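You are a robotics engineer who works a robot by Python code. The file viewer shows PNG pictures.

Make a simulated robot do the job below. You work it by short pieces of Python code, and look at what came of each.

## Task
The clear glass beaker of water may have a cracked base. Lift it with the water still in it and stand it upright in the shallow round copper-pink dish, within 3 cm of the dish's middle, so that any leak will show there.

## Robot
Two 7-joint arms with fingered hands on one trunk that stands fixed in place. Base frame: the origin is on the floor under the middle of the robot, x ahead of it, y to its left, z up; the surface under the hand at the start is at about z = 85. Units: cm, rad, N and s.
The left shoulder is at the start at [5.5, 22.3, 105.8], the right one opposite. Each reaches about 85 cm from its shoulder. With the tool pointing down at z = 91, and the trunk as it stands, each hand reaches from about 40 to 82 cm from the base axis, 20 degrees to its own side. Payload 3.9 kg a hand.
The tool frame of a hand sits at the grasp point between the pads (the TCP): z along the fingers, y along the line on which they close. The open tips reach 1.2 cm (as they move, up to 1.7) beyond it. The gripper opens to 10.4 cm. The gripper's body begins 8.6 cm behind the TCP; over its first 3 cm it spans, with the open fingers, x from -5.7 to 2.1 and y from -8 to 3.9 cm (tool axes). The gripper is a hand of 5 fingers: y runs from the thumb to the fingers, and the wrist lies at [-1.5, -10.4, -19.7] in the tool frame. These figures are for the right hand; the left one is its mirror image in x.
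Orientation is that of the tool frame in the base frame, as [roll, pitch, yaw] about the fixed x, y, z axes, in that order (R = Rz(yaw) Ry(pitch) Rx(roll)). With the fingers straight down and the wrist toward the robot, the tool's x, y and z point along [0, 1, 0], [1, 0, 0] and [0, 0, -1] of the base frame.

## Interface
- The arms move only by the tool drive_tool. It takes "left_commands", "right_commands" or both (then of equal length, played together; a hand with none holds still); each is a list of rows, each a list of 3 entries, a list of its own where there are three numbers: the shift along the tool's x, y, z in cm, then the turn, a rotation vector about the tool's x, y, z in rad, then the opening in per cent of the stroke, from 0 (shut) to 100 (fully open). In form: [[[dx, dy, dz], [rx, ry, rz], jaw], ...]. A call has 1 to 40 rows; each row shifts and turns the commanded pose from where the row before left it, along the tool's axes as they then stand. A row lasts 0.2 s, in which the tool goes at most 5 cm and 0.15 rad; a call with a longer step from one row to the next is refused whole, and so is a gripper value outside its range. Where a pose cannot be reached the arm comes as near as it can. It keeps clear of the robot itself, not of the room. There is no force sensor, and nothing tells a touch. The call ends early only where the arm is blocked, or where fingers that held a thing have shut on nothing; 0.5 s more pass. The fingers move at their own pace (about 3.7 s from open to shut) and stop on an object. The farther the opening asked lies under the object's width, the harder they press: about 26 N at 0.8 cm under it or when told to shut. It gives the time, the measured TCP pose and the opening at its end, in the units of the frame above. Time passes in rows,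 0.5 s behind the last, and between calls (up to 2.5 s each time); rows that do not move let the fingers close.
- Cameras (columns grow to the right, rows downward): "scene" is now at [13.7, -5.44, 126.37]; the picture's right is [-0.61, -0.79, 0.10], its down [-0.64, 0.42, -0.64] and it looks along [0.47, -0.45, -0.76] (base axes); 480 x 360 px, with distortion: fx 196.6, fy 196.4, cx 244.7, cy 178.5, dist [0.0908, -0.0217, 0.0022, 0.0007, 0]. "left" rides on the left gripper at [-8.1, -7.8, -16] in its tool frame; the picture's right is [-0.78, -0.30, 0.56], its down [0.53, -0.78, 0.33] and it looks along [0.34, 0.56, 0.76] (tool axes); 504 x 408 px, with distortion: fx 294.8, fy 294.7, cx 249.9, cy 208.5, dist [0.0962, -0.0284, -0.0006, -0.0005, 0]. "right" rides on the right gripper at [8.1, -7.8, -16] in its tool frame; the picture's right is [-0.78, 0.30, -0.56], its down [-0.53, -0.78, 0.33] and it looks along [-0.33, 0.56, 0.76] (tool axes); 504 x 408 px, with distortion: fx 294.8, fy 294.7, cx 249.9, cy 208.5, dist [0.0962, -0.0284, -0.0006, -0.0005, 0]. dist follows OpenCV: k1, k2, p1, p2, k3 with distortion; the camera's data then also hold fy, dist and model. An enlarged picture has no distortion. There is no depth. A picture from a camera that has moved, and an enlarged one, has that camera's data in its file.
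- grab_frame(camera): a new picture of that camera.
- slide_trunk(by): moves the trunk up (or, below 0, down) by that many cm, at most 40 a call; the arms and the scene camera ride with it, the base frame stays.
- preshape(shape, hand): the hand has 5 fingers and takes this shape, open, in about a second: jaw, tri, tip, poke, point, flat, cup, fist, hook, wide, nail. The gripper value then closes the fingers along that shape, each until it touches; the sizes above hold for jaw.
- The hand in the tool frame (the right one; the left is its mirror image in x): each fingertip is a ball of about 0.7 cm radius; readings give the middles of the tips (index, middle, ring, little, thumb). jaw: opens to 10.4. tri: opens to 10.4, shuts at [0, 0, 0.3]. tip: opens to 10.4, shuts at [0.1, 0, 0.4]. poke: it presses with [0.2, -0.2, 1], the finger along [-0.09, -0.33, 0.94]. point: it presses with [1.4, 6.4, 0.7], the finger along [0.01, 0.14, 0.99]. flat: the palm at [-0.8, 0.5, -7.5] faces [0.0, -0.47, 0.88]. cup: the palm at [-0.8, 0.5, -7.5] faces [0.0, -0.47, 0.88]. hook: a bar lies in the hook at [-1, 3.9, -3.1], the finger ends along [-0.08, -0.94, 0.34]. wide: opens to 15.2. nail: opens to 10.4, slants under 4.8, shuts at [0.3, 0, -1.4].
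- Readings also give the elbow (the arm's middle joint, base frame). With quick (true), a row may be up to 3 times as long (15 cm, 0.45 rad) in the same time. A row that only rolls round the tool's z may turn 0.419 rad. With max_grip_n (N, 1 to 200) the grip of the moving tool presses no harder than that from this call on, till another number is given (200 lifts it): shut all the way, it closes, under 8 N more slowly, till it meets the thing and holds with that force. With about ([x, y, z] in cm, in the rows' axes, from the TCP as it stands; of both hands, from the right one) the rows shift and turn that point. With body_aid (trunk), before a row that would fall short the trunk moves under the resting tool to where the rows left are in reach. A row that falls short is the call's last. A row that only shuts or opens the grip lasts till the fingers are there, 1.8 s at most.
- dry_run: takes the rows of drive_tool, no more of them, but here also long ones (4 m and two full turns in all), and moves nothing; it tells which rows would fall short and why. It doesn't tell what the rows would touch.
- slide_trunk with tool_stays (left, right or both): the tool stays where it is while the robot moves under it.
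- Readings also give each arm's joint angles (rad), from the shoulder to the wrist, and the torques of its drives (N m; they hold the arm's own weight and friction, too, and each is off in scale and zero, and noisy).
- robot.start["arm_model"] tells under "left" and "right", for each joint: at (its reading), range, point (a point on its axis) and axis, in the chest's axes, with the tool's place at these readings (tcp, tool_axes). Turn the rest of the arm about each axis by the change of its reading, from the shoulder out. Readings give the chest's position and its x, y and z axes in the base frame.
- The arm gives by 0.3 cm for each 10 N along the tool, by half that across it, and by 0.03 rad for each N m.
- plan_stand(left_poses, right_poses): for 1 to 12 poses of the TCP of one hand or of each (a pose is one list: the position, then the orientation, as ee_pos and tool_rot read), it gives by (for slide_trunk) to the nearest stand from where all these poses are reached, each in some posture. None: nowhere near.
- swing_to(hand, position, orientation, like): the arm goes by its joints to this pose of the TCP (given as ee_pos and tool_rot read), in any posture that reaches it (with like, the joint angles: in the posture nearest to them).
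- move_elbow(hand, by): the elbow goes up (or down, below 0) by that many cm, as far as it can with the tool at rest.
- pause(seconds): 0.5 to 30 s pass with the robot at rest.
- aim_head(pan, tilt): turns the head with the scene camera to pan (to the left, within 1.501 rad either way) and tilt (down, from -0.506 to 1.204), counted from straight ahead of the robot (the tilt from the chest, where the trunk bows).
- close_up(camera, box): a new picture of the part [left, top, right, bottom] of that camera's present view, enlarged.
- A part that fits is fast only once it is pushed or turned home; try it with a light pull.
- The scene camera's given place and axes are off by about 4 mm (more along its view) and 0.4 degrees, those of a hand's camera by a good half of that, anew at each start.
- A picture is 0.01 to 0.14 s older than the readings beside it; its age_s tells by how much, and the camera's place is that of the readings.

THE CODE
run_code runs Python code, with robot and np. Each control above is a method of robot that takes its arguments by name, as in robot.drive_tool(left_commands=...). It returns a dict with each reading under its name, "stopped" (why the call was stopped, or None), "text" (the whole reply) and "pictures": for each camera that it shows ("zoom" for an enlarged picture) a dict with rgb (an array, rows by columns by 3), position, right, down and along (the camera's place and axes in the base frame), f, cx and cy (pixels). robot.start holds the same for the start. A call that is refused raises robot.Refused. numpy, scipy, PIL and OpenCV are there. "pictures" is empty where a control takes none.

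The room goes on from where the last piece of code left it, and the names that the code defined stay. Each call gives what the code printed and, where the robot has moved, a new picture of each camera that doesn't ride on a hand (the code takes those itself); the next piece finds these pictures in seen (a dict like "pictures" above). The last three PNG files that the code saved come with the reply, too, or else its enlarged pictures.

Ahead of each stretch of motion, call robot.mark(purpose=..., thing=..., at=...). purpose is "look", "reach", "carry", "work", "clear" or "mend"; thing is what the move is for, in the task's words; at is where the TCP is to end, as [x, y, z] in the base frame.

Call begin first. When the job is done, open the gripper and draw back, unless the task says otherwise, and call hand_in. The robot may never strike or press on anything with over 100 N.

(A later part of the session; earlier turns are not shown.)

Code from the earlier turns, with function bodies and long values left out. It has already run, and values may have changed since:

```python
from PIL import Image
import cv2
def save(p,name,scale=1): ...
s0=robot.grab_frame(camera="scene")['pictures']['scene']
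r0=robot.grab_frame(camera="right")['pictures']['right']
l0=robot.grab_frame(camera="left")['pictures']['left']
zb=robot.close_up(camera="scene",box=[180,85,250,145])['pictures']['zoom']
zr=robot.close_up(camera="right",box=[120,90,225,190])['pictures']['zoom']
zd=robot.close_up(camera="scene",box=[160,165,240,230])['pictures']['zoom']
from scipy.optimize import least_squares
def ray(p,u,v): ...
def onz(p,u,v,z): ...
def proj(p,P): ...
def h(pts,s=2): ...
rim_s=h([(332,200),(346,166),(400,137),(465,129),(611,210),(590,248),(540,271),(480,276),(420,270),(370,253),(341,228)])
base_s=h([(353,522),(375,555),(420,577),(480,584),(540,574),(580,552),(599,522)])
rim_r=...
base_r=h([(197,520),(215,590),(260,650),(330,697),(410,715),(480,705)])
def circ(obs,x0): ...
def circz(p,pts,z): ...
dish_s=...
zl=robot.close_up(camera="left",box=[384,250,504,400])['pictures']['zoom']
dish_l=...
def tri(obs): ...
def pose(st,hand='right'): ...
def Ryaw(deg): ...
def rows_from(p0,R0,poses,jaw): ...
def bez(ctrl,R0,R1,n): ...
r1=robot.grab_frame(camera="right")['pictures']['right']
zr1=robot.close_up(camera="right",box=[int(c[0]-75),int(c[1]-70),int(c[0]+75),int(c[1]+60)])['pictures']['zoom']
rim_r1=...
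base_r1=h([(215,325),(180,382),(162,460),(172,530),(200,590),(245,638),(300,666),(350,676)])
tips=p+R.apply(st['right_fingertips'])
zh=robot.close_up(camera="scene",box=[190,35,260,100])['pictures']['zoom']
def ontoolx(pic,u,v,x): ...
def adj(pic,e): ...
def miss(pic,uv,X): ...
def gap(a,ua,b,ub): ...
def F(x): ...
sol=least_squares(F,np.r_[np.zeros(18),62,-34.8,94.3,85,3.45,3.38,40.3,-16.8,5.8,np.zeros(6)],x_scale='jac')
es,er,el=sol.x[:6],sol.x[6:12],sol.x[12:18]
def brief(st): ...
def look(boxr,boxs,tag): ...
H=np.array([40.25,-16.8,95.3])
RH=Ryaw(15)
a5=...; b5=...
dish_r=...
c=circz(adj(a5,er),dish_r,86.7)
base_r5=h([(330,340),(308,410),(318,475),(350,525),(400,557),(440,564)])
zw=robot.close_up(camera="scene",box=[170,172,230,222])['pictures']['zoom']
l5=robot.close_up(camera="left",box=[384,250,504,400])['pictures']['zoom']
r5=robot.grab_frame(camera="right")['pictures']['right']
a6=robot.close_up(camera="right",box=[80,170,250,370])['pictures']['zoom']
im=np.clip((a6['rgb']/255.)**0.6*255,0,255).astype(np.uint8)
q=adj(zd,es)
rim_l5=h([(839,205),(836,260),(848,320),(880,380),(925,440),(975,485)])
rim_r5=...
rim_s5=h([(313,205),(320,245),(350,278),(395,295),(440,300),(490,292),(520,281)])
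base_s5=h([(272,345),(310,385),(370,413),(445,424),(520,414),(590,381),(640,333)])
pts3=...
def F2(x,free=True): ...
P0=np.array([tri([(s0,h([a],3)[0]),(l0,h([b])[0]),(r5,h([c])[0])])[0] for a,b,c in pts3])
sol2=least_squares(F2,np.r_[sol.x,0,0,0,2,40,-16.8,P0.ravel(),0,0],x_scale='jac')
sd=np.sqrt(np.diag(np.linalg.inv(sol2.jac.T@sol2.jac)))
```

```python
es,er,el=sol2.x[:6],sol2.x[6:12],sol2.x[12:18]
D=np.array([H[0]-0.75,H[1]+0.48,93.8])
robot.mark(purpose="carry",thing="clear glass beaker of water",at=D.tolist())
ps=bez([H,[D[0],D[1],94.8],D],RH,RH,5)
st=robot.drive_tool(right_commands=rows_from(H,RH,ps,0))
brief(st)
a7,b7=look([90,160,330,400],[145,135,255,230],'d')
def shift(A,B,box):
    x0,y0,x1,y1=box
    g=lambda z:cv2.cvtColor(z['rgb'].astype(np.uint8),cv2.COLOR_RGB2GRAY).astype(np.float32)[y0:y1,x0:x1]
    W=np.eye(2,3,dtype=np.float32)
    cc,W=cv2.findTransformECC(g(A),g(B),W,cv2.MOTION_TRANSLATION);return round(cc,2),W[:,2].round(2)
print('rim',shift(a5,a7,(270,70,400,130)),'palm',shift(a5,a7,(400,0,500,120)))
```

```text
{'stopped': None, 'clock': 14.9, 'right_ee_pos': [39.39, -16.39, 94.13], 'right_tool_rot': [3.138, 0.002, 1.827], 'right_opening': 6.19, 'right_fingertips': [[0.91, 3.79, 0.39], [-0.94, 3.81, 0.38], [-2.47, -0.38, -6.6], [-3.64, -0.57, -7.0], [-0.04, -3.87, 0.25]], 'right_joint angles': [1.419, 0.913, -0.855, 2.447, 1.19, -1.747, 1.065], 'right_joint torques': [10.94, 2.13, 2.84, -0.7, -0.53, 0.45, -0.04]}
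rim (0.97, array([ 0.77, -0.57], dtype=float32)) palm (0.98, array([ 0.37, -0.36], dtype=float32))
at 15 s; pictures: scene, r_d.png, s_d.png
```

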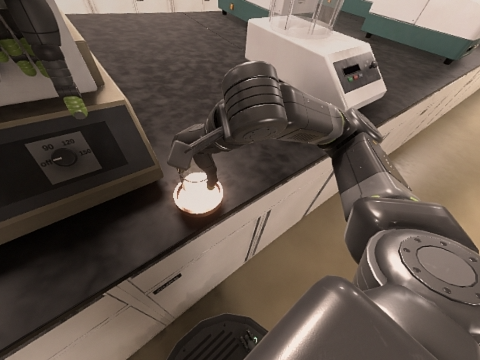

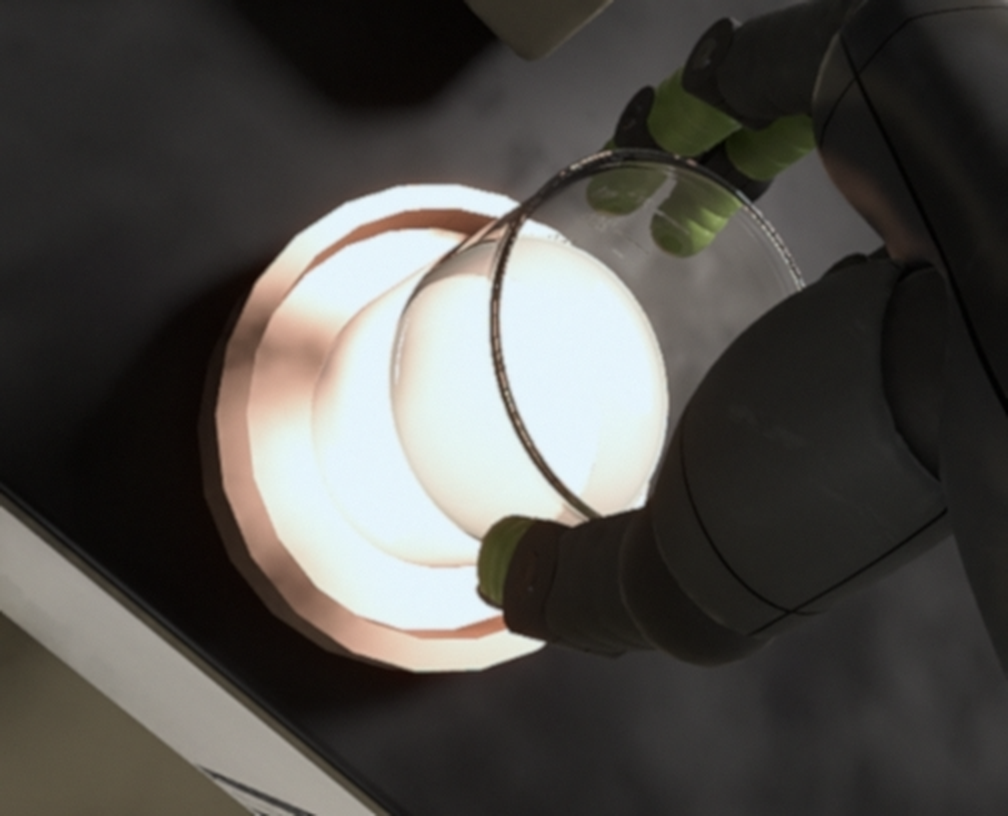

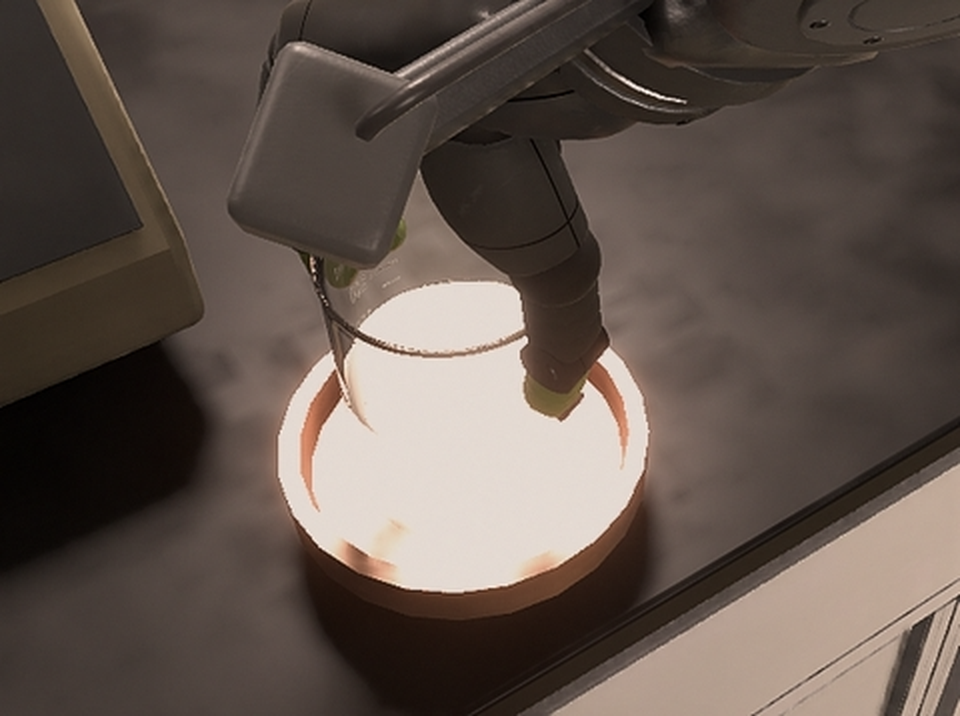

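```python
E=np.array([42,-32,106.])
ps=bez([D,D+[0,0,7],D+[0,0,11],D+[0.5,-2,12],E],RH,Ryaw(5),12)
rows=[[[0,0,0],[0,0,0],100]]+rows_from(D,RH,ps,100)
print(np.array([q for q,_ in ps]).round(1)[:6])
d=robot.dry_run(right_commands=rows)['text'];print(d)
if d.startswith('every row is in reach'):
    robot.mark(purpose="clear",thing="clear glass beaker of water",at=E.tolist())
    st=robot.drive_tool(right_commands=rows)
    brief(st)
    b8=robot.close_up(camera="scene",box=[145,135,255,230])['pictures']['zoom']; save(b8,'s_e.png',2)
    l8=robot.close_up(camera="left",box=[384,250,504,400])['pictures']['zoom']; save(l8,'l_e.png',2)
    r8=robot.grab_frame(camera="right")['pictures']['right']; save(r8,'r_e.png',2)
```

```text
[[ 39.5 -16.3  94.2]
 [ 39.5 -16.3  95.5]
 [ 39.5 -16.3  97.4]
 [ 39.5 -16.5 100. ]
 [ 39.7 -17.4 102.8]
 [ 40.1 -19.8 104.8]]
every row is in reach
right fingertips at the last pose, as now bent (base frame): [[45.6, -30.7, 105.6], [45.8, -32.5, 105.6], [41.7, -34.5, 112.6], [41.6, -35.7, 113.0], [38.0, -32.3, 105.7]]
{'stopped': None, 'clock': 20.0, 'right_ee_pos': [41.98, -31.99, 106.03], 'right_tool_rot': [3.141, 0.001, 1.661], 'right_opening': 9.67, 'right_fingertips': [[0.77, 5.77, 0.39], [-0.89, 5.8, 0.34], [-2.6, -0.73, -5.56], [-3.69, -0.78, -6.25], [0.03, -5.87, 0.23]], 'right_joint angles': [1.751, 1.262, -0.831, 2.1, 1.52, -1.744, 0.693], 'right_joint torques': [9.67, -0.13, 3.61, -1.01, -0.43, 0.66, 0.04]}
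at 23 s; pictures: scene, s_e.png, l_e.png, r_e.png
```

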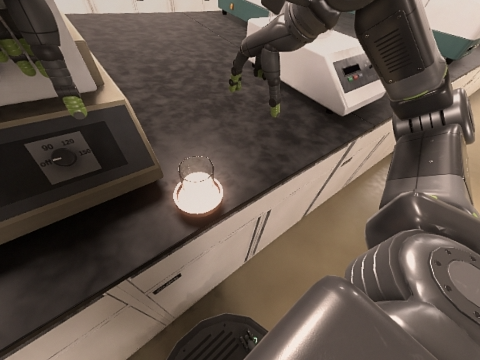

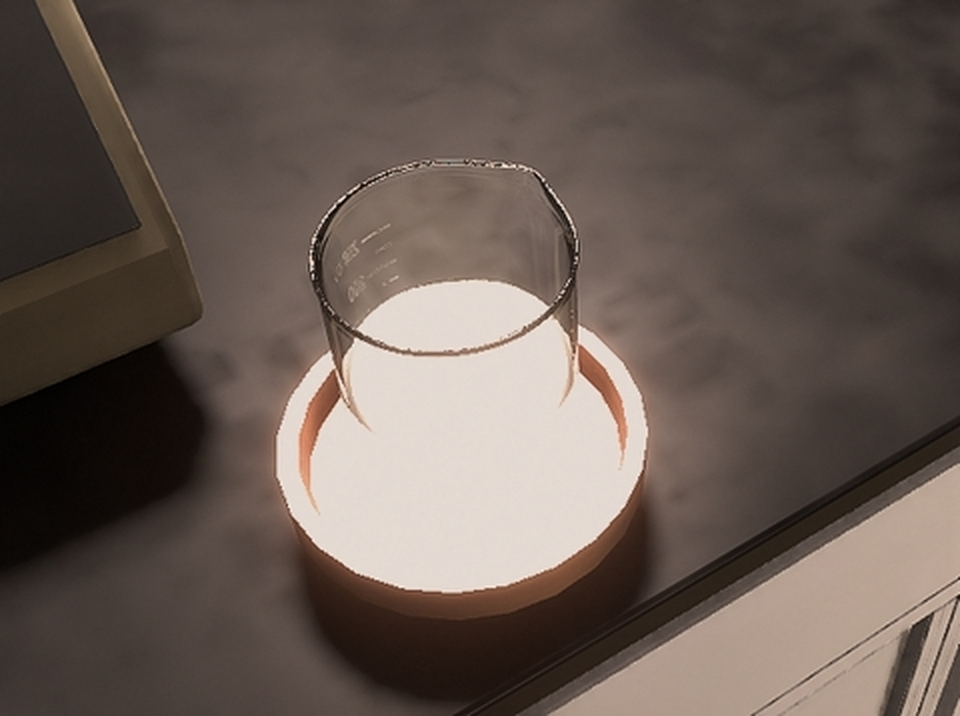

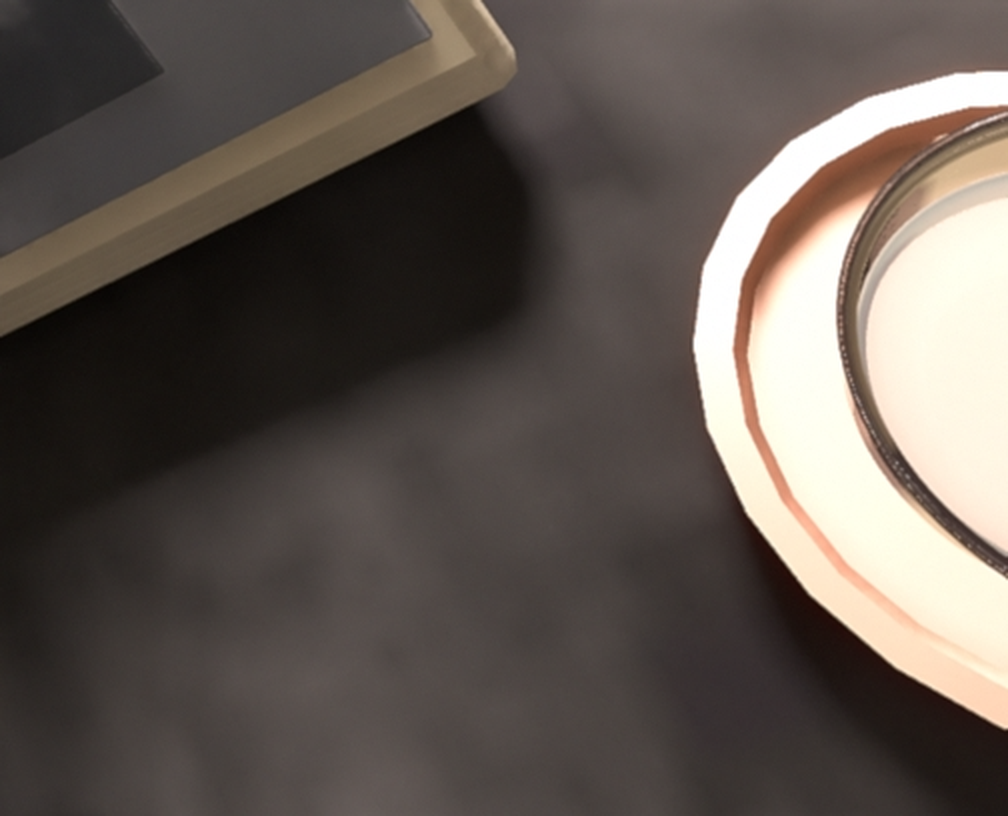

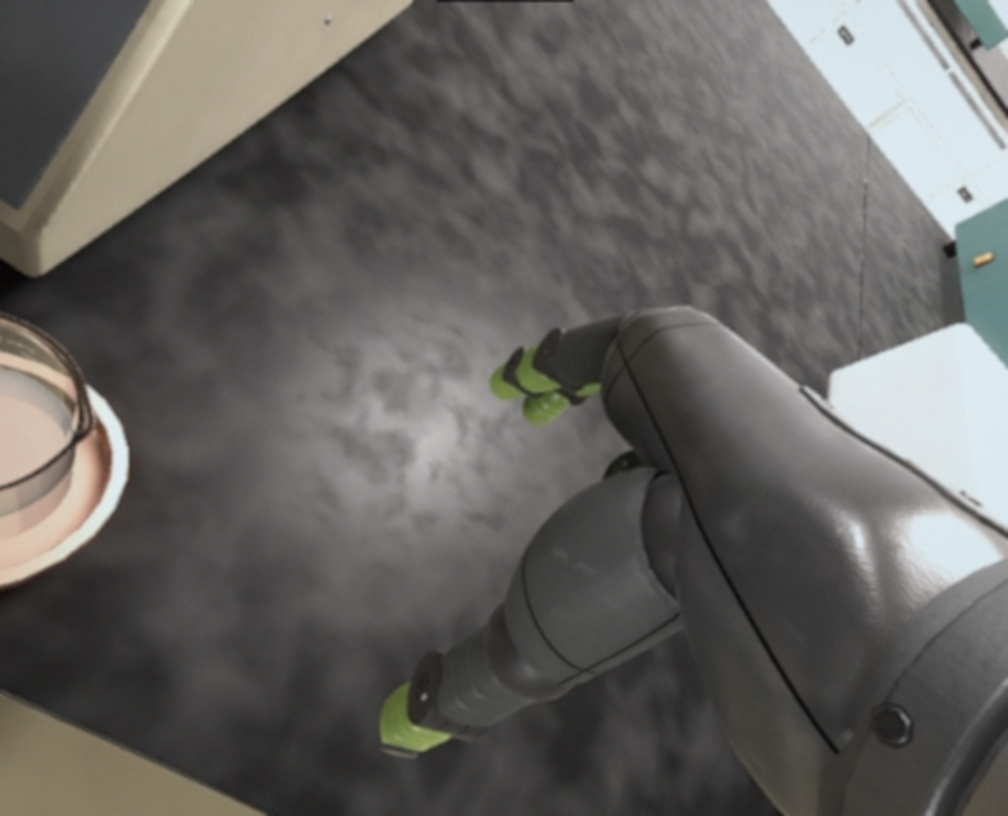

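```python
rs=h([(312,265),(325,220),(365,183),(420,164),(577,250),(565,295),(525,331),(480,349),(430,353),(380,345),(335,316)])
rl=h([(990,120),(930,155),(880,205),(850,265),(843,325),(860,400),(900,470),(950,530),(1000,568)])
c,e=circ([(adj(b8,es),rs),(adj(l8,el),rl)],[39.5,-16.4,96,3.5]);print(c,e,'offset',np.linalg.norm(c[:2]-sol2.x[24:26]))
```

```text
[ 39.49 -16.53  96.13   3.5 ] 0.05 offset 0.13196357179096022
at 23 s; pictures: none, as the robot has not moved
```

Request:
hand_in()

```text
Handed in.
```

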